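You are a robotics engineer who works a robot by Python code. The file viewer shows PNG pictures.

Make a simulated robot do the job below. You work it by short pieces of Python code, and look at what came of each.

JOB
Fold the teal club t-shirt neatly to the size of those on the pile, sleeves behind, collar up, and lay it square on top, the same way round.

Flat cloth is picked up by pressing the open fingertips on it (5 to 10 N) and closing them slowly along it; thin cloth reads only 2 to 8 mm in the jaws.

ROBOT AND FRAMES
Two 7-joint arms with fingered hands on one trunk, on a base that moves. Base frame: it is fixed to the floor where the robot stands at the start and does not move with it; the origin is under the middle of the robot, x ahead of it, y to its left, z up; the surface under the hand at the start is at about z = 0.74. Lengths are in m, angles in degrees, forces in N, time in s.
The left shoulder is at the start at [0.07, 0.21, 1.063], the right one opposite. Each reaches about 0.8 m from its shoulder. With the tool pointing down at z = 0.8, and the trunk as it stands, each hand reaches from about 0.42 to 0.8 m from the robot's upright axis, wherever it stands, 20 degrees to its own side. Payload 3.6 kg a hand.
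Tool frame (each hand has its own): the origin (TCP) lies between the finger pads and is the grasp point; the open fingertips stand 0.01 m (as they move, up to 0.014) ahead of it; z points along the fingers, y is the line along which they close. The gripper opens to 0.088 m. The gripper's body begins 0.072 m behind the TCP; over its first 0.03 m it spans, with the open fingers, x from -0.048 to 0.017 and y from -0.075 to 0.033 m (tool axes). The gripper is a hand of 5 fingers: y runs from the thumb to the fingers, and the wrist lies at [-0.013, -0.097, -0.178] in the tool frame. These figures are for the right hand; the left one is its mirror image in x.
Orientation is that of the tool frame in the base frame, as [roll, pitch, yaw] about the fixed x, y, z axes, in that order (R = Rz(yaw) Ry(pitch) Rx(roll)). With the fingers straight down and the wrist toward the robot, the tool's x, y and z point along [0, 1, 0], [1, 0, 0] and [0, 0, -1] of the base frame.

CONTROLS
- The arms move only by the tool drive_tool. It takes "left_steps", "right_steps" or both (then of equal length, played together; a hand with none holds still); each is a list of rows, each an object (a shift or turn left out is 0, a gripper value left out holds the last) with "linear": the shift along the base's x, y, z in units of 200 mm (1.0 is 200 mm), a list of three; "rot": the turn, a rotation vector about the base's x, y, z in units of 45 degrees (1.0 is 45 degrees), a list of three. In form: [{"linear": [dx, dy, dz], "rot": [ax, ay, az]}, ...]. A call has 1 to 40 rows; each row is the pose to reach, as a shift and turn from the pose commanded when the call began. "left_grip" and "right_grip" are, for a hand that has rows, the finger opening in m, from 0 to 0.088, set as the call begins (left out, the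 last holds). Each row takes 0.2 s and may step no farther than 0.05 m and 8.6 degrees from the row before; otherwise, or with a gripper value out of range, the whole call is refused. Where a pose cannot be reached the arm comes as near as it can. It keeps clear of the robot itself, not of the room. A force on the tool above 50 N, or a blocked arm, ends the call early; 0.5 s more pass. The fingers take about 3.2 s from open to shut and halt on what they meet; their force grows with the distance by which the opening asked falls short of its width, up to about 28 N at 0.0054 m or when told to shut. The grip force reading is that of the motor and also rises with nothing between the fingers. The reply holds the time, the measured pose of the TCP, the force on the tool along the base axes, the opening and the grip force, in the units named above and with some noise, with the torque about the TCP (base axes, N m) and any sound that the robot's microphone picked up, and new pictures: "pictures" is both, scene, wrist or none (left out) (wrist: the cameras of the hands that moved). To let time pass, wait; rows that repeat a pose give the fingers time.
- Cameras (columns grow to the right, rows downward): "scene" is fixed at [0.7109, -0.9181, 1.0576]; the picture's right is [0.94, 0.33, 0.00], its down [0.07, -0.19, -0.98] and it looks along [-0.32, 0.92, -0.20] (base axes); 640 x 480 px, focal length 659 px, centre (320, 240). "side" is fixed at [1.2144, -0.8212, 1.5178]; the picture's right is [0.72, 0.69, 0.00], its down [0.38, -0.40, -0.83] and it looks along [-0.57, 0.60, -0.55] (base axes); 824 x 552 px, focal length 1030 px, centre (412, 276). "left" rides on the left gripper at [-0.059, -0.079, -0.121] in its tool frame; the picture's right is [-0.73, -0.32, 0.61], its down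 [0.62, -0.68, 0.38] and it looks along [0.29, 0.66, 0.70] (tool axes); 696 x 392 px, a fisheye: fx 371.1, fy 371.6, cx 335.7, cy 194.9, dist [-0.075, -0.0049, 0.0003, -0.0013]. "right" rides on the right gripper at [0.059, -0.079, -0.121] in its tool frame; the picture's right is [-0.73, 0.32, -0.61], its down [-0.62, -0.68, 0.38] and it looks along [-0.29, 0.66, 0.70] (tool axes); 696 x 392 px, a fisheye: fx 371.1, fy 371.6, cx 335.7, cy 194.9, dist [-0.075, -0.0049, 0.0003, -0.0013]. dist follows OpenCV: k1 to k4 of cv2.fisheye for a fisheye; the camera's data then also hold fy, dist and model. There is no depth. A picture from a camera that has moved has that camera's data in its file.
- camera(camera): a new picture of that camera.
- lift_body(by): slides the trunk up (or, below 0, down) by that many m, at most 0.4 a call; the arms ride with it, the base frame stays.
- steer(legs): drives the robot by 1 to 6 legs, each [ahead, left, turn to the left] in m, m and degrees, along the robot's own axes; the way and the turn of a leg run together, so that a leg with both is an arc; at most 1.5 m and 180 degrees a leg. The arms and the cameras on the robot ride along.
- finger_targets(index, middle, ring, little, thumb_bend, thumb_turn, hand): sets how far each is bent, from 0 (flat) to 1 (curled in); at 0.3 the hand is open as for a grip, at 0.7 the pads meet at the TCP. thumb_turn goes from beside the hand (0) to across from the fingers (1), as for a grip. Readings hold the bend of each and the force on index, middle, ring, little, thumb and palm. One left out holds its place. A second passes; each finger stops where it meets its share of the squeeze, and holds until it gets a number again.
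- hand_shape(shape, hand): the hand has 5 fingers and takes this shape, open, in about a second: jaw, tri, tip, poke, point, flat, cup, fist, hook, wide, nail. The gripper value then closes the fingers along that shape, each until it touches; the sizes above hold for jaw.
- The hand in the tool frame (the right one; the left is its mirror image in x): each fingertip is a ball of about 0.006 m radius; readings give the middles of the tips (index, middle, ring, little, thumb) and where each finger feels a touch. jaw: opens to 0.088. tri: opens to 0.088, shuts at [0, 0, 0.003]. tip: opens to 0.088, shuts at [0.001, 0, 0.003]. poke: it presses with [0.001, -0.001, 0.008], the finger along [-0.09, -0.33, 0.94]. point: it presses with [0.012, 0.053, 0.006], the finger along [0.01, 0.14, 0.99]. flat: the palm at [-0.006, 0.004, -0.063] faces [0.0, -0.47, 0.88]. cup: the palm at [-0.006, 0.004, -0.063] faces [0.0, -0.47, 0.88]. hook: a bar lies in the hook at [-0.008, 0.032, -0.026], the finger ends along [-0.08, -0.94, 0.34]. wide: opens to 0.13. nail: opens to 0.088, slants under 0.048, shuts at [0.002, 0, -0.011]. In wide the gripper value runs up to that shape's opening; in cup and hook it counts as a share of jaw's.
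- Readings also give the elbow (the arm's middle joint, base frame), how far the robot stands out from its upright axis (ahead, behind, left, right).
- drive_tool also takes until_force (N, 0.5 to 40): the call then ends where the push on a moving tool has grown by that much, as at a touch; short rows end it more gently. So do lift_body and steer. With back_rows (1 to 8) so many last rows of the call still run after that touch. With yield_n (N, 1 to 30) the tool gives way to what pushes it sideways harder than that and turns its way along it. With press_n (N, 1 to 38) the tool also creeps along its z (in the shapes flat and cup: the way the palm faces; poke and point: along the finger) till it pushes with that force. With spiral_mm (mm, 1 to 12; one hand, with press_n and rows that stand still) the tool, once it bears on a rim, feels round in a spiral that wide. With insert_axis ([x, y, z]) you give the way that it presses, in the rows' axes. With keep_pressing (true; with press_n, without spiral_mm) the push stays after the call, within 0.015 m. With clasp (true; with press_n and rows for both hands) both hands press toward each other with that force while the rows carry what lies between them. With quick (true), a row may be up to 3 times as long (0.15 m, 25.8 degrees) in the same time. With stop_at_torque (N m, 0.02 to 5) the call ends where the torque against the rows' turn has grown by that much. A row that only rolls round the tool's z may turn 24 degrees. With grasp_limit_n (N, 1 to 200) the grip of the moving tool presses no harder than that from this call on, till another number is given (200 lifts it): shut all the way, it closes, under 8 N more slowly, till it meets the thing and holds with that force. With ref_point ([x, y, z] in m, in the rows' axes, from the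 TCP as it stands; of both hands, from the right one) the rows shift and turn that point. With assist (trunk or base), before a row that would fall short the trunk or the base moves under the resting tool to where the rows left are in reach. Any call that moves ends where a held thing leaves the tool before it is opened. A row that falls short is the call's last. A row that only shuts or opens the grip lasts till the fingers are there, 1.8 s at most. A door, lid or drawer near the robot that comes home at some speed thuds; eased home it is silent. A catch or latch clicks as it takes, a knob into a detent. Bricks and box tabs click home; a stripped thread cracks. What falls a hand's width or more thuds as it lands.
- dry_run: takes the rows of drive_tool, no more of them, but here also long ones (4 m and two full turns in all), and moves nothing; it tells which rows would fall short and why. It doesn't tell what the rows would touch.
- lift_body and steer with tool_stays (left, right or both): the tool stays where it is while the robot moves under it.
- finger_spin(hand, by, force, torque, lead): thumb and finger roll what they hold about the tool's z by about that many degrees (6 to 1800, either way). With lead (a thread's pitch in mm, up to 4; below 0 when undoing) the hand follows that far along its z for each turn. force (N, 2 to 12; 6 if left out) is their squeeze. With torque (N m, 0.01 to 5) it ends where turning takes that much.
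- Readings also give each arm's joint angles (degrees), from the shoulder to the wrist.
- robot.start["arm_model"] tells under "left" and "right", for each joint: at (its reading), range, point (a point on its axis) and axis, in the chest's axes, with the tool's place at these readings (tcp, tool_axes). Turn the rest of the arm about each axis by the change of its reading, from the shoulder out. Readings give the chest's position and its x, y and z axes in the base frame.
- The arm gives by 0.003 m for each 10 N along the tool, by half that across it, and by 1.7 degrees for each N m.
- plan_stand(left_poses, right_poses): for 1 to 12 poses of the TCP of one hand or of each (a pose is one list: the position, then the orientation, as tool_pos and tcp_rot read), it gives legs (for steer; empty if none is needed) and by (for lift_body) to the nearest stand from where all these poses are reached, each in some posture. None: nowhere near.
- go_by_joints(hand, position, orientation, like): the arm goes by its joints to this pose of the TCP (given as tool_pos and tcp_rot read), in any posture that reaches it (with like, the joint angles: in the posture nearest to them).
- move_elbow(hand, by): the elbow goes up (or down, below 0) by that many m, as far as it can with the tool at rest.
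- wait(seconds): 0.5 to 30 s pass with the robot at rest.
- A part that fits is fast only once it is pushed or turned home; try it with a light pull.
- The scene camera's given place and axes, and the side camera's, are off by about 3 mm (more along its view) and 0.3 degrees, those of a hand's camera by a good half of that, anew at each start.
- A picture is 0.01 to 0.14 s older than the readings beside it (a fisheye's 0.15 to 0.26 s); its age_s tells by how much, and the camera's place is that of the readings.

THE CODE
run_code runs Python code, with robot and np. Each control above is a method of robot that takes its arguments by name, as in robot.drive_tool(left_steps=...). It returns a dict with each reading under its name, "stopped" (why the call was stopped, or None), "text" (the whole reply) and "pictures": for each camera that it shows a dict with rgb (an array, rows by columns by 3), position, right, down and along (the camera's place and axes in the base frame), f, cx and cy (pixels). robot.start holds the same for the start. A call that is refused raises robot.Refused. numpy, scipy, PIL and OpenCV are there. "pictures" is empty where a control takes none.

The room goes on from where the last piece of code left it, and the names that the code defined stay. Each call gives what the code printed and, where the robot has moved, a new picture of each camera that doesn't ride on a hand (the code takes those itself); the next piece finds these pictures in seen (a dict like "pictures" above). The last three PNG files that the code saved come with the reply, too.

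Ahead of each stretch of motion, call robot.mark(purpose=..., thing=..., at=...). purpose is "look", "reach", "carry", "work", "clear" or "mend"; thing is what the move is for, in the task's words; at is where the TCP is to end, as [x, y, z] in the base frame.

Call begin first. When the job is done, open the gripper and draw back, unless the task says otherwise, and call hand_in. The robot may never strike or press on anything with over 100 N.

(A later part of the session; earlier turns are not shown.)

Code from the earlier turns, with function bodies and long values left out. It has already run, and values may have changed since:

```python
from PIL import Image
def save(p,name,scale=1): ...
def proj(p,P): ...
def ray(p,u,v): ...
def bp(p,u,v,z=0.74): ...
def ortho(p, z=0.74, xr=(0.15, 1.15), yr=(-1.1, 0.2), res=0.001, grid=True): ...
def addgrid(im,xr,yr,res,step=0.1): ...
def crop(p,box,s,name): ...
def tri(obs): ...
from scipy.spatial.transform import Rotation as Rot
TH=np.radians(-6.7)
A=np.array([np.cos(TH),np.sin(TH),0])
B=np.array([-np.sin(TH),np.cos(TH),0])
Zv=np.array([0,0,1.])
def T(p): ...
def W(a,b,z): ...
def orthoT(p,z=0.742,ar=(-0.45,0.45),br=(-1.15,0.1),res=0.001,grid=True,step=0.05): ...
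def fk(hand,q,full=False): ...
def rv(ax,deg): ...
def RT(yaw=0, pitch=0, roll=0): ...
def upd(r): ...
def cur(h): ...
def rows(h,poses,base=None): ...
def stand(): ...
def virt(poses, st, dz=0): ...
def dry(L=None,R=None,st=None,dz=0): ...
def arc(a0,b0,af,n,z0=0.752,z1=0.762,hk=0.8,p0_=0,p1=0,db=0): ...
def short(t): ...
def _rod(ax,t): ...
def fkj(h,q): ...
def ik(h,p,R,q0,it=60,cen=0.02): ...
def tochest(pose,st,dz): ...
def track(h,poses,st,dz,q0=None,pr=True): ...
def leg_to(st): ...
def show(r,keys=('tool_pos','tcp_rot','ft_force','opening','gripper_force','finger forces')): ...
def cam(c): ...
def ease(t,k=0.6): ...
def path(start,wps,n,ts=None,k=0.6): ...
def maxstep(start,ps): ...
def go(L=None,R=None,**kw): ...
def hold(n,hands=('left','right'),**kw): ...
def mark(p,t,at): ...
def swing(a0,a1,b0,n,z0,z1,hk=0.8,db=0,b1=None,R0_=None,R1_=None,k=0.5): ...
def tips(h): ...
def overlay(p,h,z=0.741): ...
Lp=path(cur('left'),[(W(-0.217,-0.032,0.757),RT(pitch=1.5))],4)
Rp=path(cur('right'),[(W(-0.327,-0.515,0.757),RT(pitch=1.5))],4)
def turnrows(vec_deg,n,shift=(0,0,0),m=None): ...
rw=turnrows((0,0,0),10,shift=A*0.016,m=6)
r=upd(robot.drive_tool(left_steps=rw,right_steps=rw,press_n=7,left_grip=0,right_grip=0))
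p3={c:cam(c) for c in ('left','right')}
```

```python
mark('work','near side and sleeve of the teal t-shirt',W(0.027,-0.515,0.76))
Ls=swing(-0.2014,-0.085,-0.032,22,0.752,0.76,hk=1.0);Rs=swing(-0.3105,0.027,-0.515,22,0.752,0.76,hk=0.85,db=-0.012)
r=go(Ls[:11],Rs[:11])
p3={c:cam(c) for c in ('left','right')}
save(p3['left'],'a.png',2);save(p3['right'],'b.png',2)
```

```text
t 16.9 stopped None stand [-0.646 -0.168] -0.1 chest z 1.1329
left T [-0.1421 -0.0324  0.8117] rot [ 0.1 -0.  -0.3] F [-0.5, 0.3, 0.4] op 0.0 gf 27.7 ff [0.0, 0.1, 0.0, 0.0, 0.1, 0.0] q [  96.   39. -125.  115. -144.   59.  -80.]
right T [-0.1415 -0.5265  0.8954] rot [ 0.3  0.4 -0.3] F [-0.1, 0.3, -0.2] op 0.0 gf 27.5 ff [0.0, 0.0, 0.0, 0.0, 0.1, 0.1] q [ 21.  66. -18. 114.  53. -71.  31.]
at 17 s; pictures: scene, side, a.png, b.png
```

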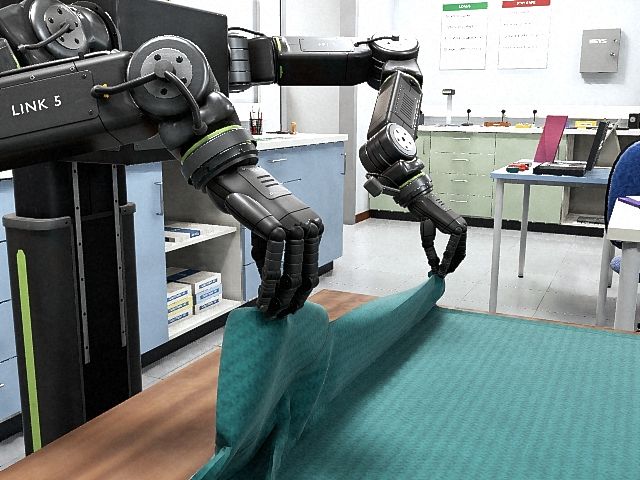

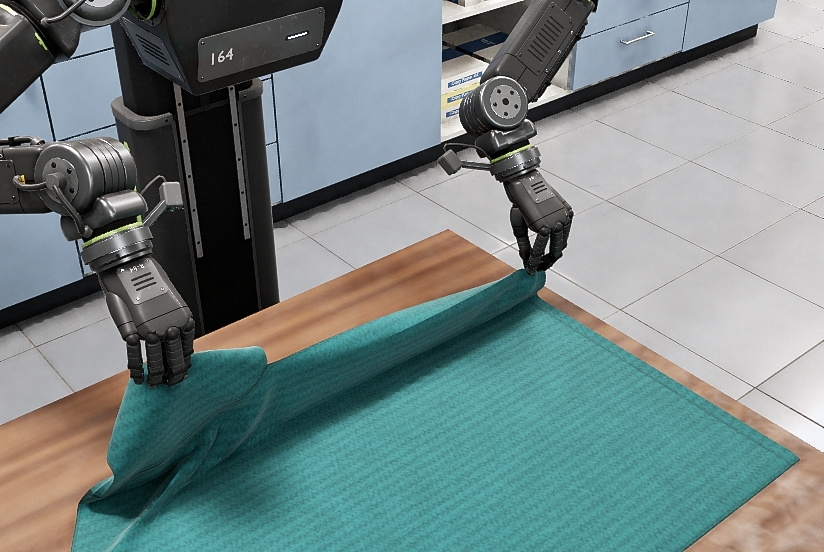

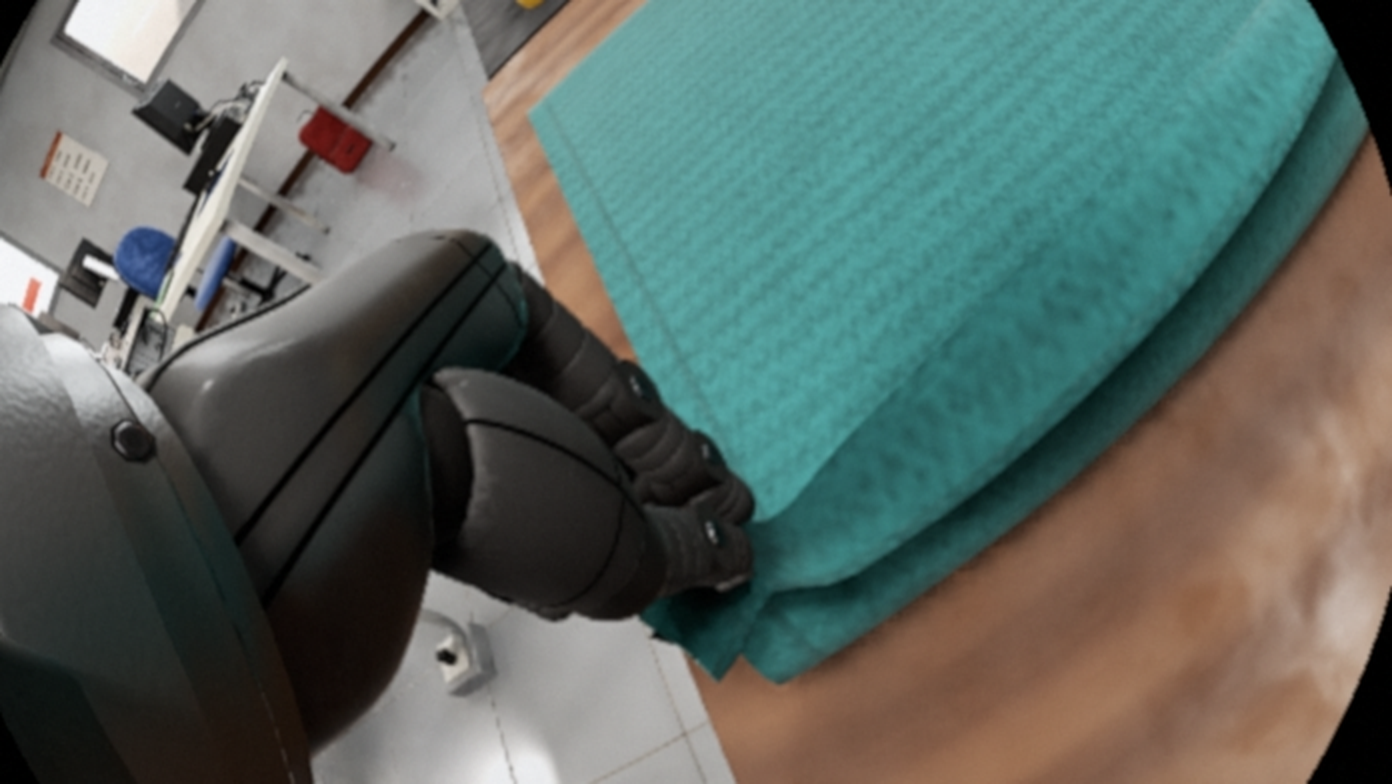

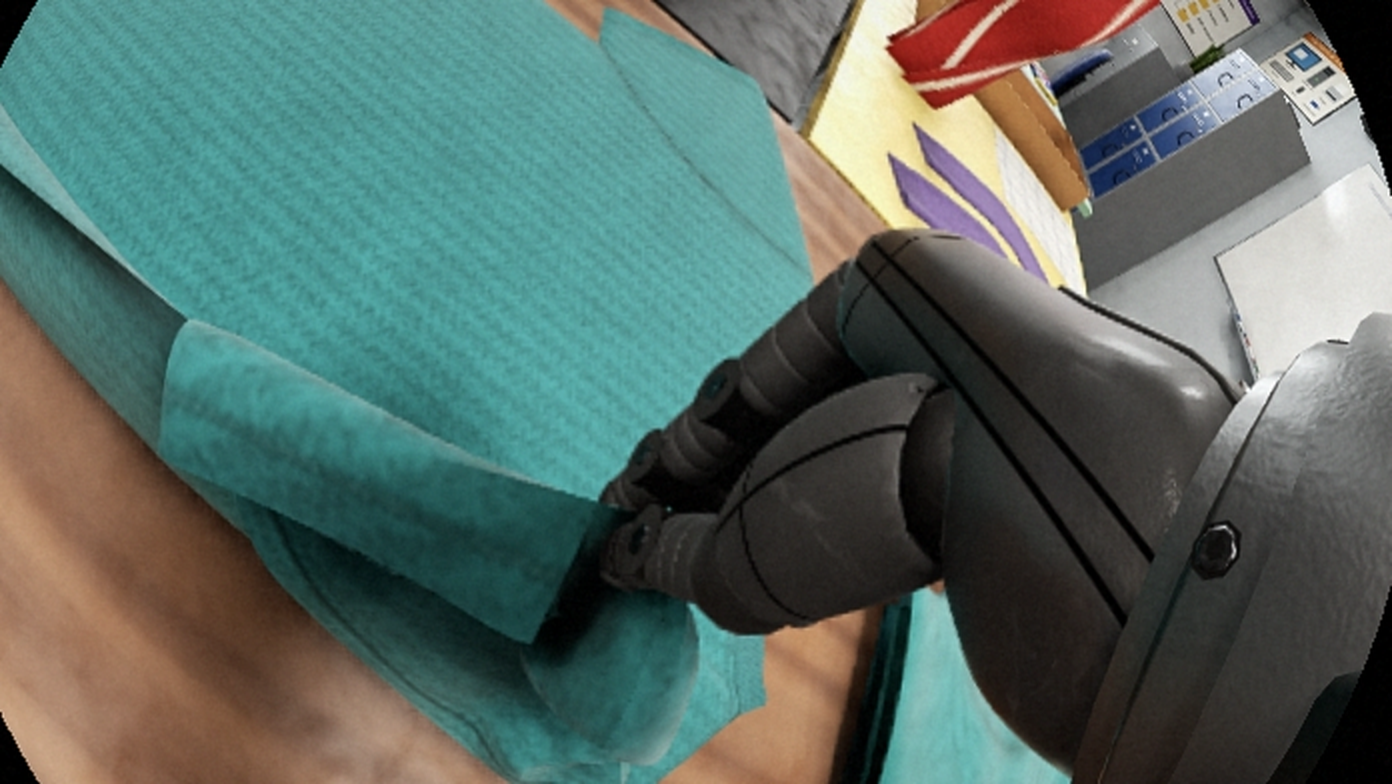

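```python
def second(h,a1,b1,z1,pitch,n=12,hk=1.0):
    p=T(cur(h)[0]);out=[]
    for i in range(1,n+1):
        t=float(ease(i/n,0.6));ph=np.pi/2*t
        out.append((W(p[0]+(a1-p[0])*np.sin(ph),p[1]+(b1-p[1])*t**2,z1+(p[2]-z1)*np.cos(ph)),RT(pitch=pitch*min(1,t*1.15))))
    return out
for st in (None,(-0.58,-0.2,0),(-0.52,-0.22,0),(-0.46,-0.24,0)):
  for pt in (-15,-30,-45,-60):
    print(st,pt,short(dry(second('left',-0.085,-0.032,0.762,pt),second('right',0.027,-0.517,0.762,pt),st)['text']))
```

```text
None -15 every row is in reach
None -30 right hand would fall short: row 9, 10, 11, 12 (row 9: the arm is stretched; short by 0.021 m and 3.0 degrees
None -45 right hand would fall short: row 7, 8, 9, 10, 11, 12 (row 7: the arm is stretched; short by 0.006 m and 1.0 degrees
None -60 left hand would fall short: row 9, 10, 11, 12 (row 9: joint 6 at its end (1 is at the shoulder); short by 0.003 m and 3.0 degrees | right hand would fall short: row 7, 8, 9, 10, 11, 12 (row 7: joint 6 at its end (1 is at the shoulder); short by 0.025 m and 7.0 degrees
(-0.58, -0.2, 0) -15 every row is in reach
(-0.58, -0.2, 0) -30 every row is in reach
(-0.58, -0.2, 0) -45 right hand would fall short: row 10, 11, 12 (row 10: joint 6 at its end (1 is at the shoulder); short by 0.018 m and 3.0 degrees
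(-0.58, -0.2, 0) -60 right hand would fall short: row 8, 9, 10, 11, 12 (row 8: joint 6 at its end (1 is at the shoulder); short by 0.01 m and 3.0 degrees
(-0.52, -0.22, 0) -15 every row is in reach
(-0.52, -0.22, 0) -30 every row is in reach
(-0.52, -0.22, 0) -45 every row is in reach
(-0.52, -0.22, 0) -60 right hand would fall short: row 10, 11, 12 (row 10: joint 3, 6 at its end (1 is at the shoulder); short by 0.016 m and 4.0 degrees
(-0.46, -0.24, 0) -15 left hand would fall short: row 1, 2, 3, 4 (row 1: joint 4, 5 at its end (1 is at the shoulder); short by 0.04 m and 0.0 degrees | right hand would fall short: row 1, 2, 3 (row 1: joint 4 at its end (1 is at the shoulder); short by 0.049 m and 0.0 degrees
(-0.46, -0.24, 0) -30 left hand would fall short: row 1, 2, 3 (row 1: joint 4, 5 at its end (1 is at the shoulder); short by 0.038 m and 0.0 degrees | right hand would fall short: row 1, 2, 11, 12 (row 1: joint 4 at its end (1 is at the shoulder); short by 0.048 m and 0.0 degrees
(-0.46, -0.24, 0) -45 left hand would fall short: row 1, 2 (row 1: joint 4 at its end (1 is at the shoulder); short by 0.037 m and 0.0 degrees | right hand would fall short: row 1, 2 (row 1: joint 4 at its end (1 is at the shoulder); short by 0.047 m and 0.0 degrees
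(-0.46, -0.24, 0) -60 left hand would fall short: row 1, 2 (row 1: joint 4 at its end (1 is at the shoulder); short by 0.036 m and 0.0 degrees | right hand would fall short: row 1, 2 (row 1: joint 4 at its end (1 is at the shoulder); short by 0.045 m and 1.0 degrees
at 18 s; pictures: scene, side
```

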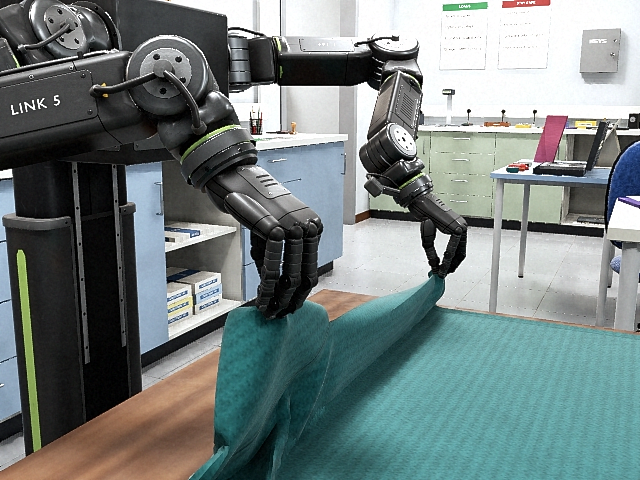

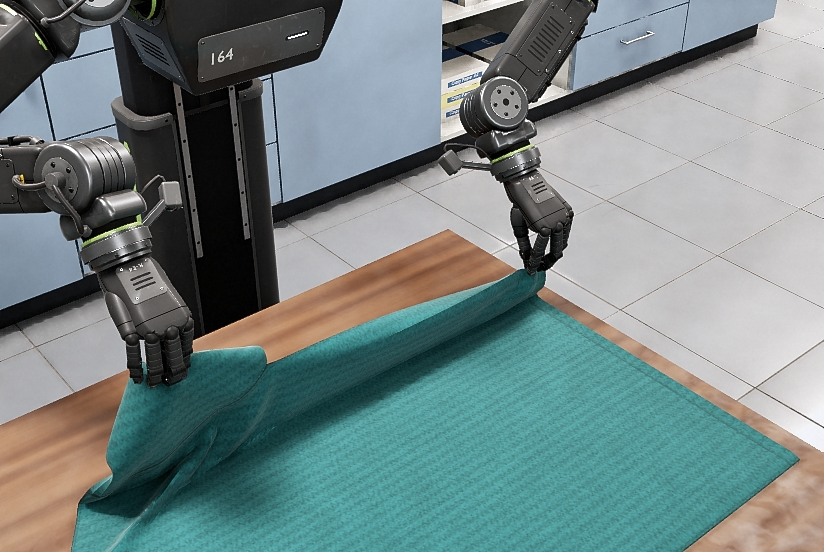

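```python
def pose6(p,R): return [float(x) for x in p]+[float(x) for x in Rot.from_matrix(R).as_euler('xyz',degrees=True)]
def ps(L=None,R=None):
    kw={}
    if L: kw['left_poses']=[pose6(*x) for x in L]
    if R: kw['right_poses']=[pose6(*x) for x in R]
    r=robot.plan_stand(**kw)
    if r['legs'] is None: return None
    c,h=stand()
    for l in r['legs']:
        c=c+rv(Zv,h)@np.array([l[0],l[1],0]);h+=l[2]
    return T(c)[:2].round(3),round(h-np.degrees(TH),1),r['by']
for a in (0.1,0.18,0.25,0.33):
  for bc in (-0.1,-0.25,-0.4):
    print(a,bc,ps([(W(a,bc+0.22,0.8),RT())],[(W(a,bc-0.22,0.8),RT())]))
crop(p3['left'],(170,270,330,392),6,'a.png')
```

```text
0.1 -0.1 (array([-0.421, -0.318]), np.float64(-0.1), 0.0)
0.1 -0.25 (array([-0.496, -0.318]), np.float64(-0.1), 0.0)
0.1 -0.4 (array([-0.496, -0.318]), np.float64(-0.1), 0.0)
0.18 -0.1 (array([-0.346, -0.318]), np.float64(-0.1), 0.0)
0.18 -0.25 (array([-0.421, -0.318]), np.float64(-0.1), 0.0)
0.18 -0.4 (array([-0.421, -0.318]), np.float64(-0.1), 0.0)
0.25 -0.1 (array([-0.346, -0.318]), np.float64(-0.1), -0.1)
0.25 -0.25 (array([-0.346, -0.318]), np.float64(-0.1), 0.0)
0.25 -0.4 (array([-0.346, -0.318]), np.float64(-0.1), 0.0)
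0.33 -0.1 (array([-0.045,  0.206]), np.float64(-0.1), 0.0)
0.33 -0.25 (array([0.029, 0.131]), np.float64(-30.1), -0.1)
0.33 -0.4 (array([-0.346, -0.393]), np.float64(-0.1), -0.1)
at 18 s; pictures: scene, side, a.png
```

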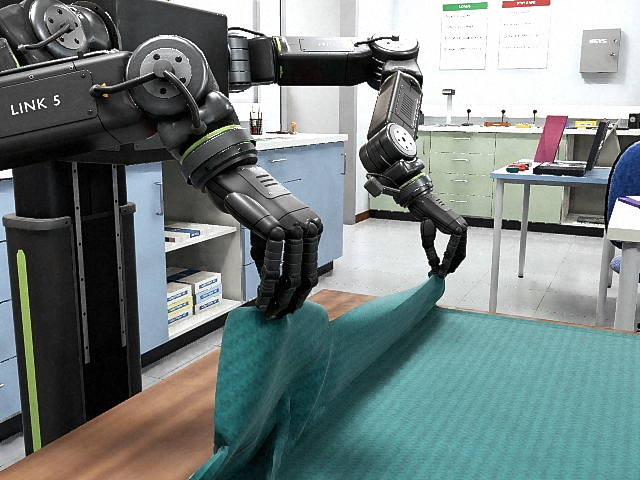

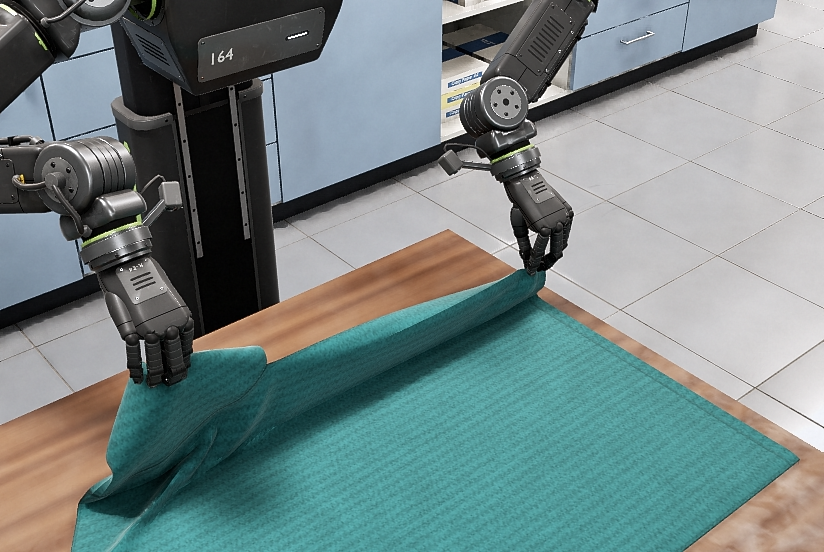

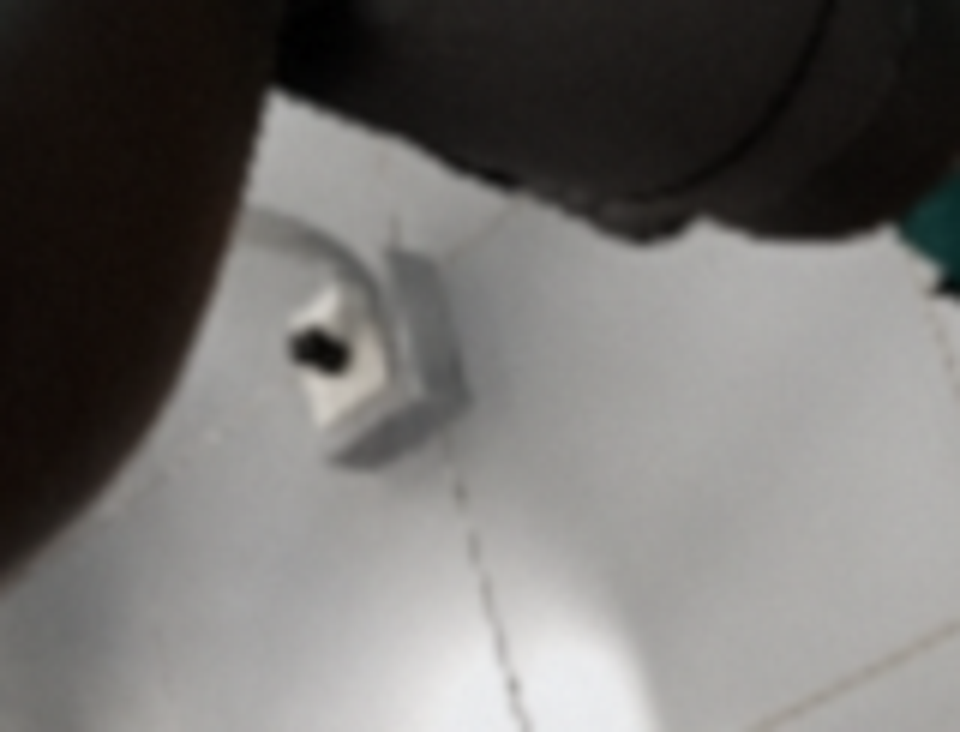

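```python
for st in ((-0.60,-0.30,0),(-0.58,-0.33,0),(-0.55,-0.33,0)):
  for pl,pr in ((-45,-35),(-50,-45)):
    print(st,pl,pr,short(dry([cur('left')]+second('left',-0.085,-0.032,0.765,pl),[cur('right')]+second('right',0.027,-0.517,0.765,pr),st)['text']))
for pr in (-20,-25):
    print(pr,short(dry(second('left',-0.085,-0.032,0.765,-45),second('right',0.027,-0.517,0.765,pr))['text']))
```

```text
(-0.6, -0.3, 0) -45 -35 every row is in reach
(-0.6, -0.3, 0) -50 -45 right hand would fall short: row 10, 11, 12, 13 (row 10: joint 6 at its end (1 is at the shoulder); short by 0.007 m and 2.0 degrees
(-0.58, -0.33, 0) -45 -35 every row is in reach
(-0.58, -0.33, 0) -50 -45 right hand would fall short: row 11, 12, 13 (row 11: joint 6 at its end (1 is at the shoulder); short by 0.007 m and 1.0 degrees
(-0.55, -0.33, 0) -45 -35 every row is in reach
(-0.55, -0.33, 0) -50 -45 every row is in reach
-20 right hand would fall short: row 10, 11, 12 (row 10: the arm is stretched; short by 0.007 m and 0.0 degrees
-25 right hand would fall short: row 9, 10, 11, 12 (row 9: the arm is stretched; short by 0.008 m and 1.0 degrees
at 18 s; pictures: scene, side
```

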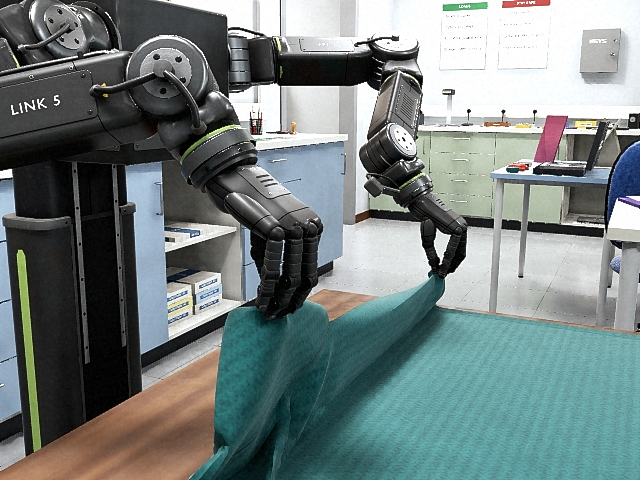

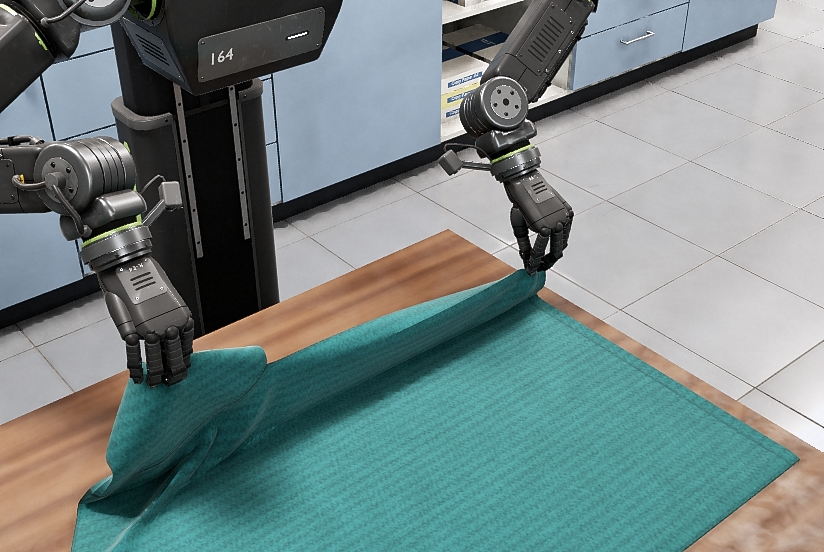

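```python
r=upd(robot.steer(legs=[[0.04,-0.155,0],[0.055,-0.017,0]],tool_stays='both'));show(r)
Ls=second('left',-0.085,-0.032,0.765,-50);Rs=second('right',0.027,-0.517,0.765,-45)
print(short(dry(Ls,Rs)['text']),maxstep(cur('left'),Ls),maxstep(cur('right'),Rs))
```

```text
t 23.6 stopped None stand [-0.557 -0.343] 0.3 chest z 1.133
left T [-0.1427 -0.0312  0.8116] rot [-0.1 -0.1 -0.1] F [0.1, 0.0, -0.1] op 0.0 gf 27.2 ff [0.1, 0.1, 0.0, 0.0, 0.0, 0.0] q [ 107.   81. -140.  131. -153.   47. -102.]
right T [-0.143  -0.5255  0.8964] rot [ 0.1  0.3 -0.1] F [0.8, 0.4, -0.7] op 0.0 gf 28.3 ff [0.0, 0.0, 0.0, 0.0, 0.0, 0.1] q [ 74.  66. -88. 142.  40. -81.  81.]
every row is in reach (np.float64(0.0093), np.float64(6.4)) (np.float64(0.027), np.float64(5.7))
at 24 s; pictures: scene, side
```

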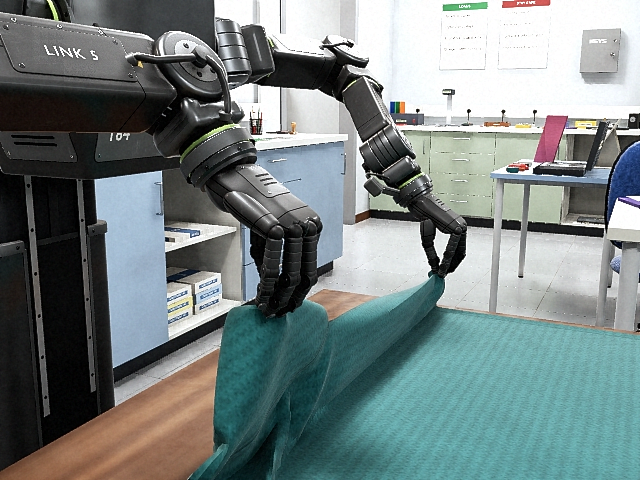

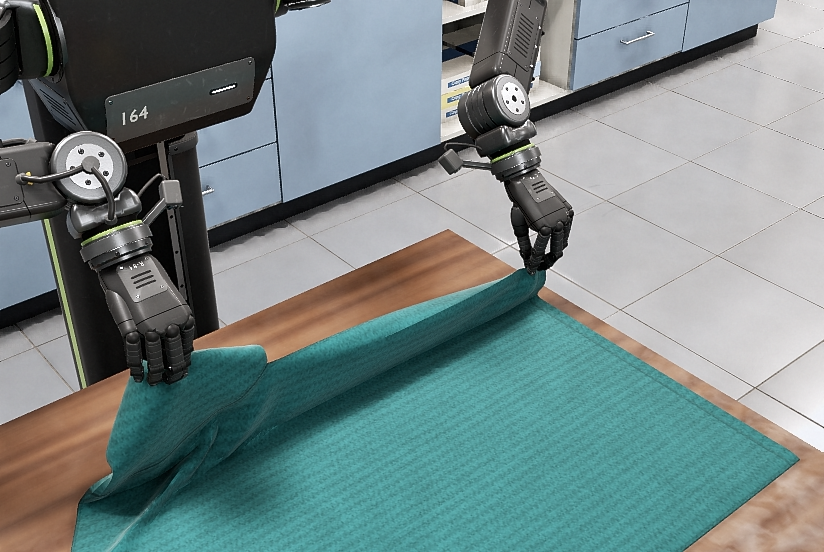

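```python
r=go(Ls,Rs)
p4={c:cam(c) for c in ('left','right','side')}
save(p4['left'],'a.png',2);save(p4['right'],'b.png',2)
Image.fromarray(np.vstack([orthoT(p4['left'],z=0.747,br=(-0.8,0.1),ar=(-0.3,0.15)),orthoT(p4['right'],z=0.747,br=(-0.8,0.1),ar=(-0.3,0.15)),orthoT(p4['side'],z=0.747,br=(-0.8,0.1),ar=(-0.3,0.15))])).save('c.png')
```

```text
t 27.8 stopped None stand [-0.557 -0.343] 0.3 chest z 1.1334
left T [-0.0849 -0.0325  0.7651] rot [ 5.8 49.6  0.1] F [-0.2, 0.3, 2.8] op 0.0 gf 27.8 ff [0.0, 0.1, 0.1, 0.1, 0.0, 0.1] q [  87.   44. -121.   74.  -76.   70. -155.]
right T [ 0.0279 -0.518   0.7646] rot [ 5.2 44.6  0.1] F [-0.5, 1.6, 0.6] op 0.0 gf 28.0 ff [0.0, 0.1, 0.0, 0.1, 0.0, 0.1] q [  78.   14. -110.   34.  106.  -76.   19.]
at 28 s; pictures: scene, side, a.png, b.png, c.png
```

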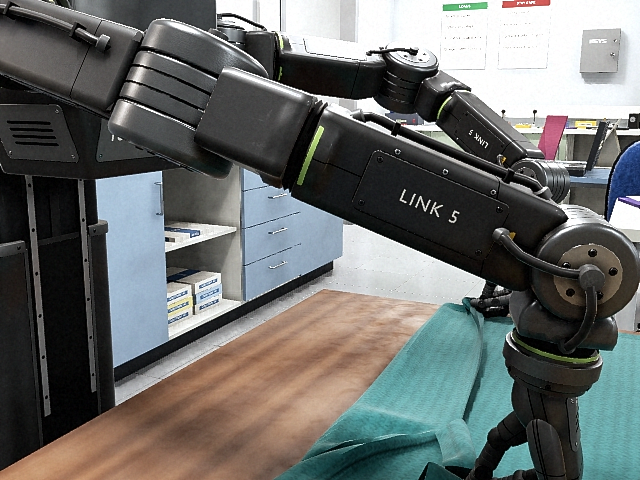

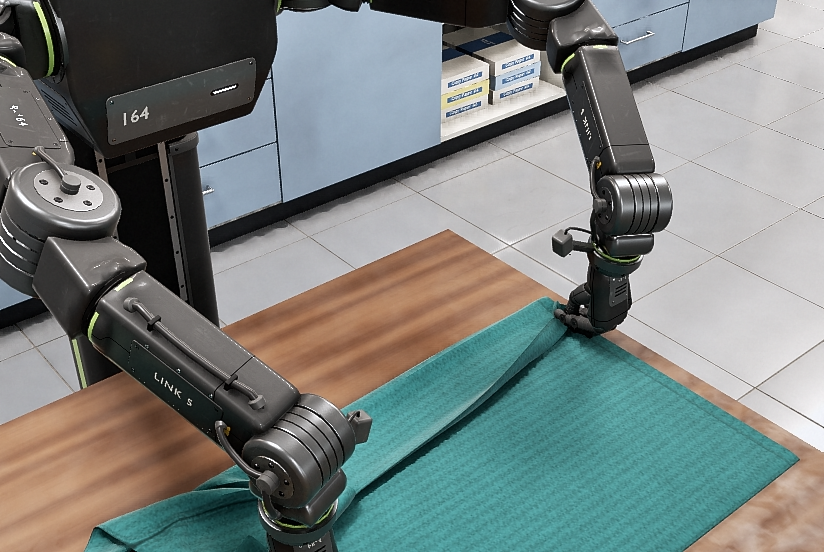

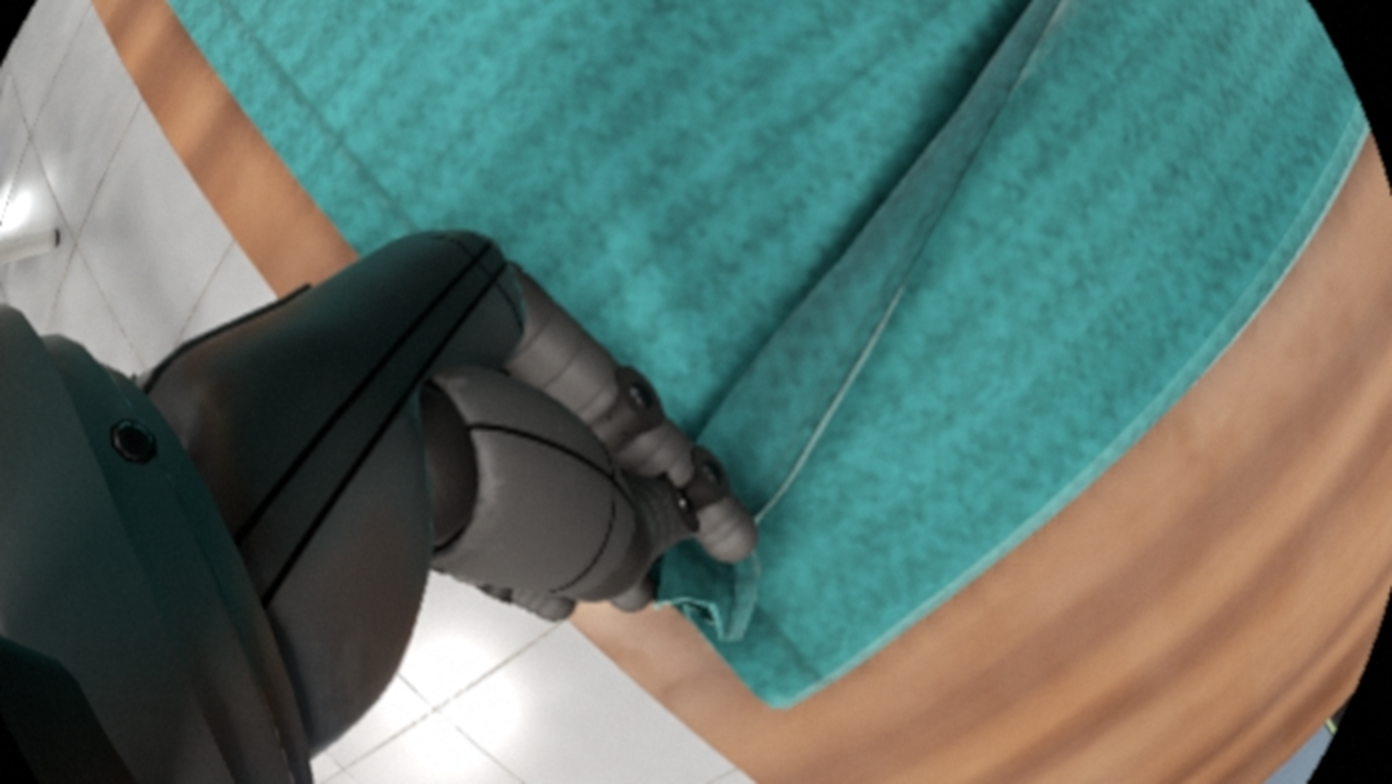

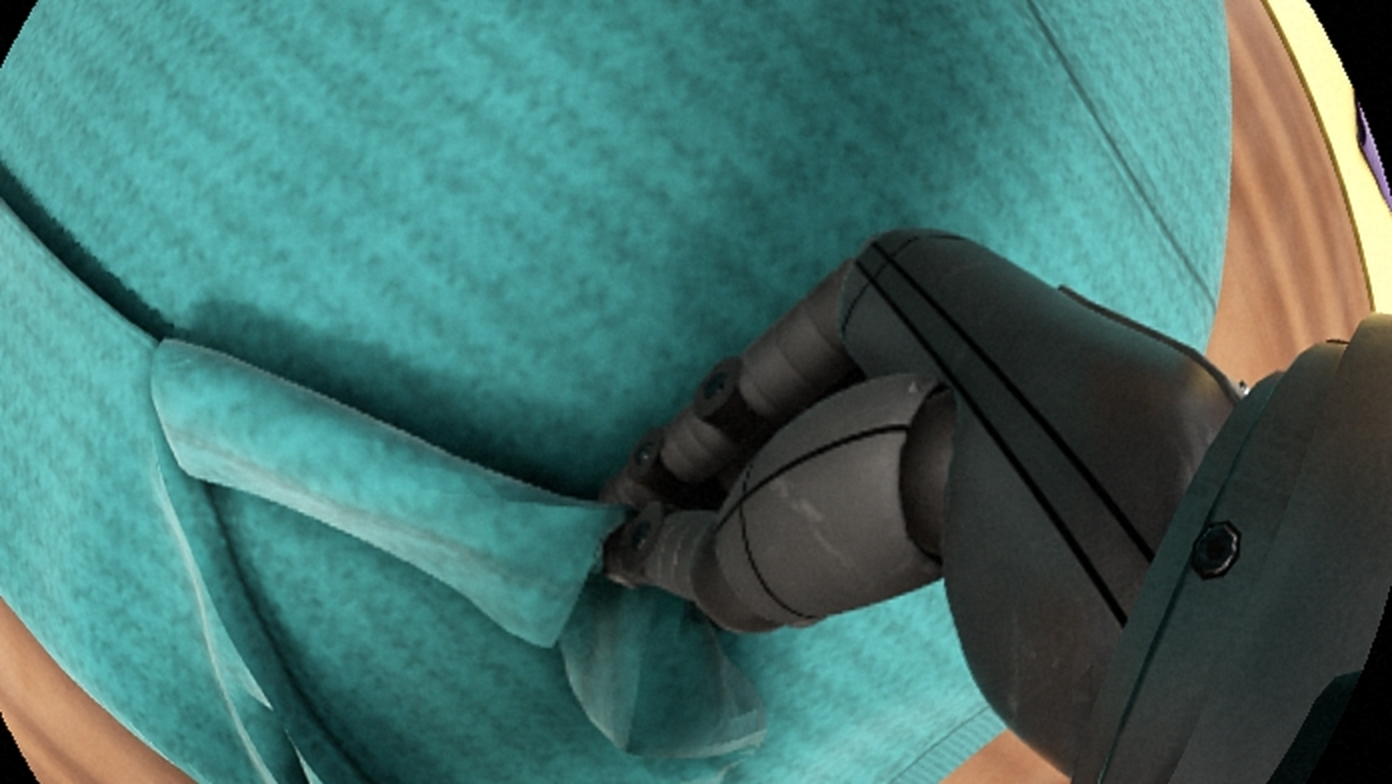

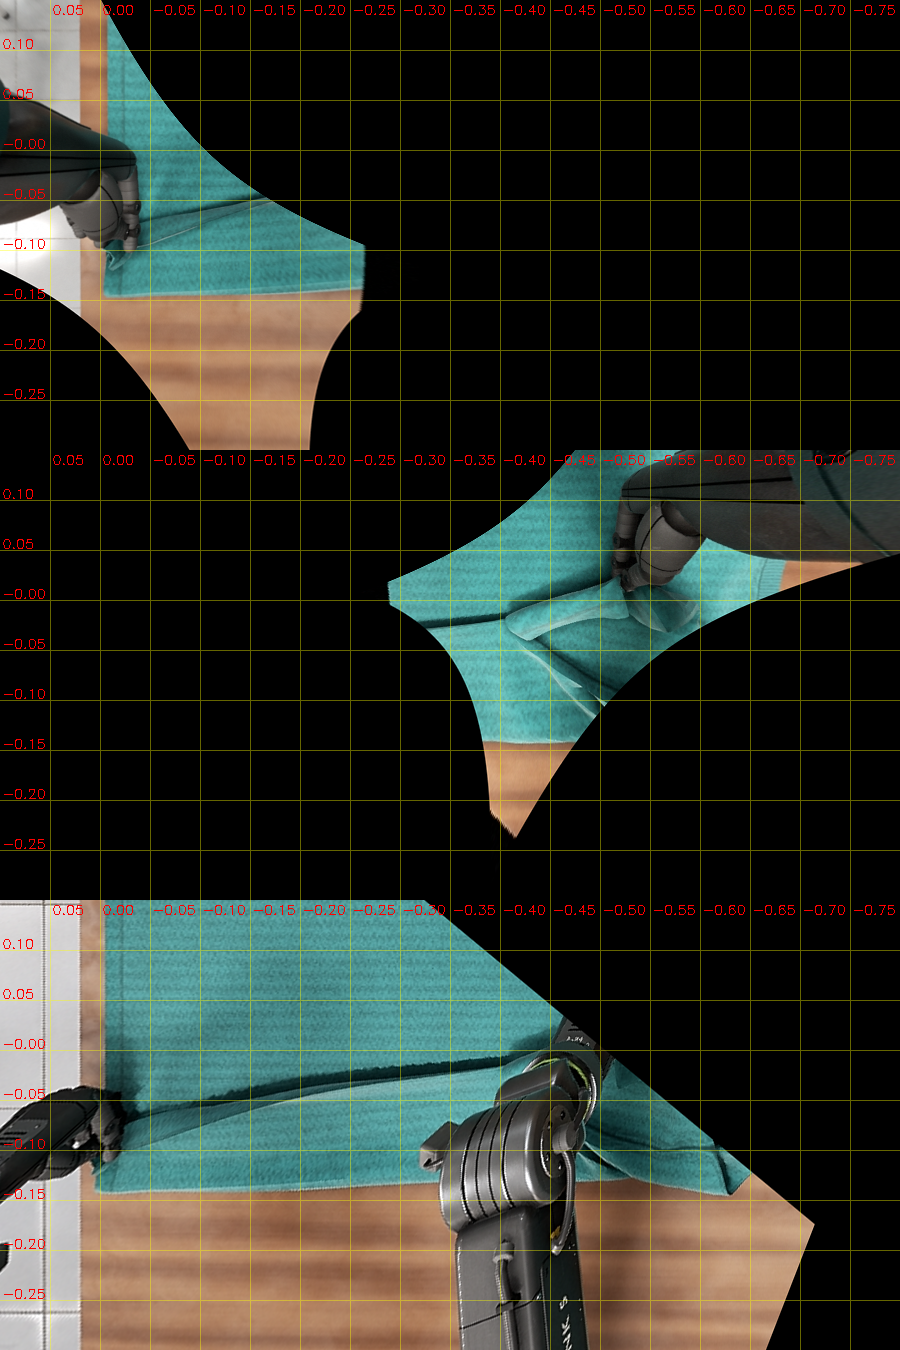

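```python
mark('clear','near side and sleeve of the teal t-shirt',W(0.11,-0.517,0.87))
L=[(W(-0.085,-0.032,0.769),RT(pitch=-49)),(W(-0.083,-0.032,0.773),RT(pitch=-47)),(W(-0.079,-0.032,0.776),RT(pitch=-45)),(W(-0.072,-0.032,0.778),RT(pitch=-42))]
R=[(W(0.028,-0.517,0.767),RT(pitch=-44)),(W(0.029,-0.517,0.770),RT(pitch=-42)),(W(0.032,-0.517,0.773),RT(pitch=-40)),(W(0.038,-0.517,0.775),RT(pitch=-36))]
L+=path(L[-1],[(W(-0.03,-0.032,0.795),RT(pitch=-25)),(W(0.02,-0.04,0.87),RT())],9,k=0.3)
R+=path(R[-1],[(W(0.08,-0.517,0.795),RT(pitch=-18)),(W(0.11,-0.517,0.87),RT())],9,k=0.3)
print(short(dry(L,R)['text']),maxstep(cur('left'),L),maxstep(cur('right'),R))
r=go(L,R,left_grip=0.036,right_grip=0.036)
def look(z=0.747,br=(-0.8,0.1),ar=(-0.25,0.3),cams=('left','right','side')):
    global pl
    pl={c:cam(c) for c in ('left','right','side','scene')}
    save(pl['left'],'a.png',2);save(pl['right'],'b.png',2)
    Image.fromarray(np.vstack([orthoT(pl[c],z=z,br=br,ar=ar) for c in cams])).save('c.png')
look()
```

```text
every row is in reach (np.float64(0.0182), np.float64(5.4)) (np.float64(0.0183), np.float64(5.1))
t 31.0 stopped None stand [-0.557 -0.343] 0.3 chest z 1.1337
left T [ 0.0203 -0.0401  0.8702] rot [ 0.1  0.2 -0.1] F [-1.0, -0.1, -0.3] op 0.0366 gf 0.2 ff [0.0, 0.1, 0.1, 0.0, 0.0, 0.0] q [ 101.   59. -120.  101. -122.   44. -121.]
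right T [ 0.1093 -0.5169  0.8704] rot [0.2 0.1 0.1] F [-0.1, 0.0, -0.2] op 0.0366 gf 0.0 ff [0.0, 0.2, 0.0, 0.0, 0.0, 0.1] q [  98.   33. -119.   79.   66.  -44.   64.]
at 31 s; pictures: scene, side, a.png, b.png, c.png
```

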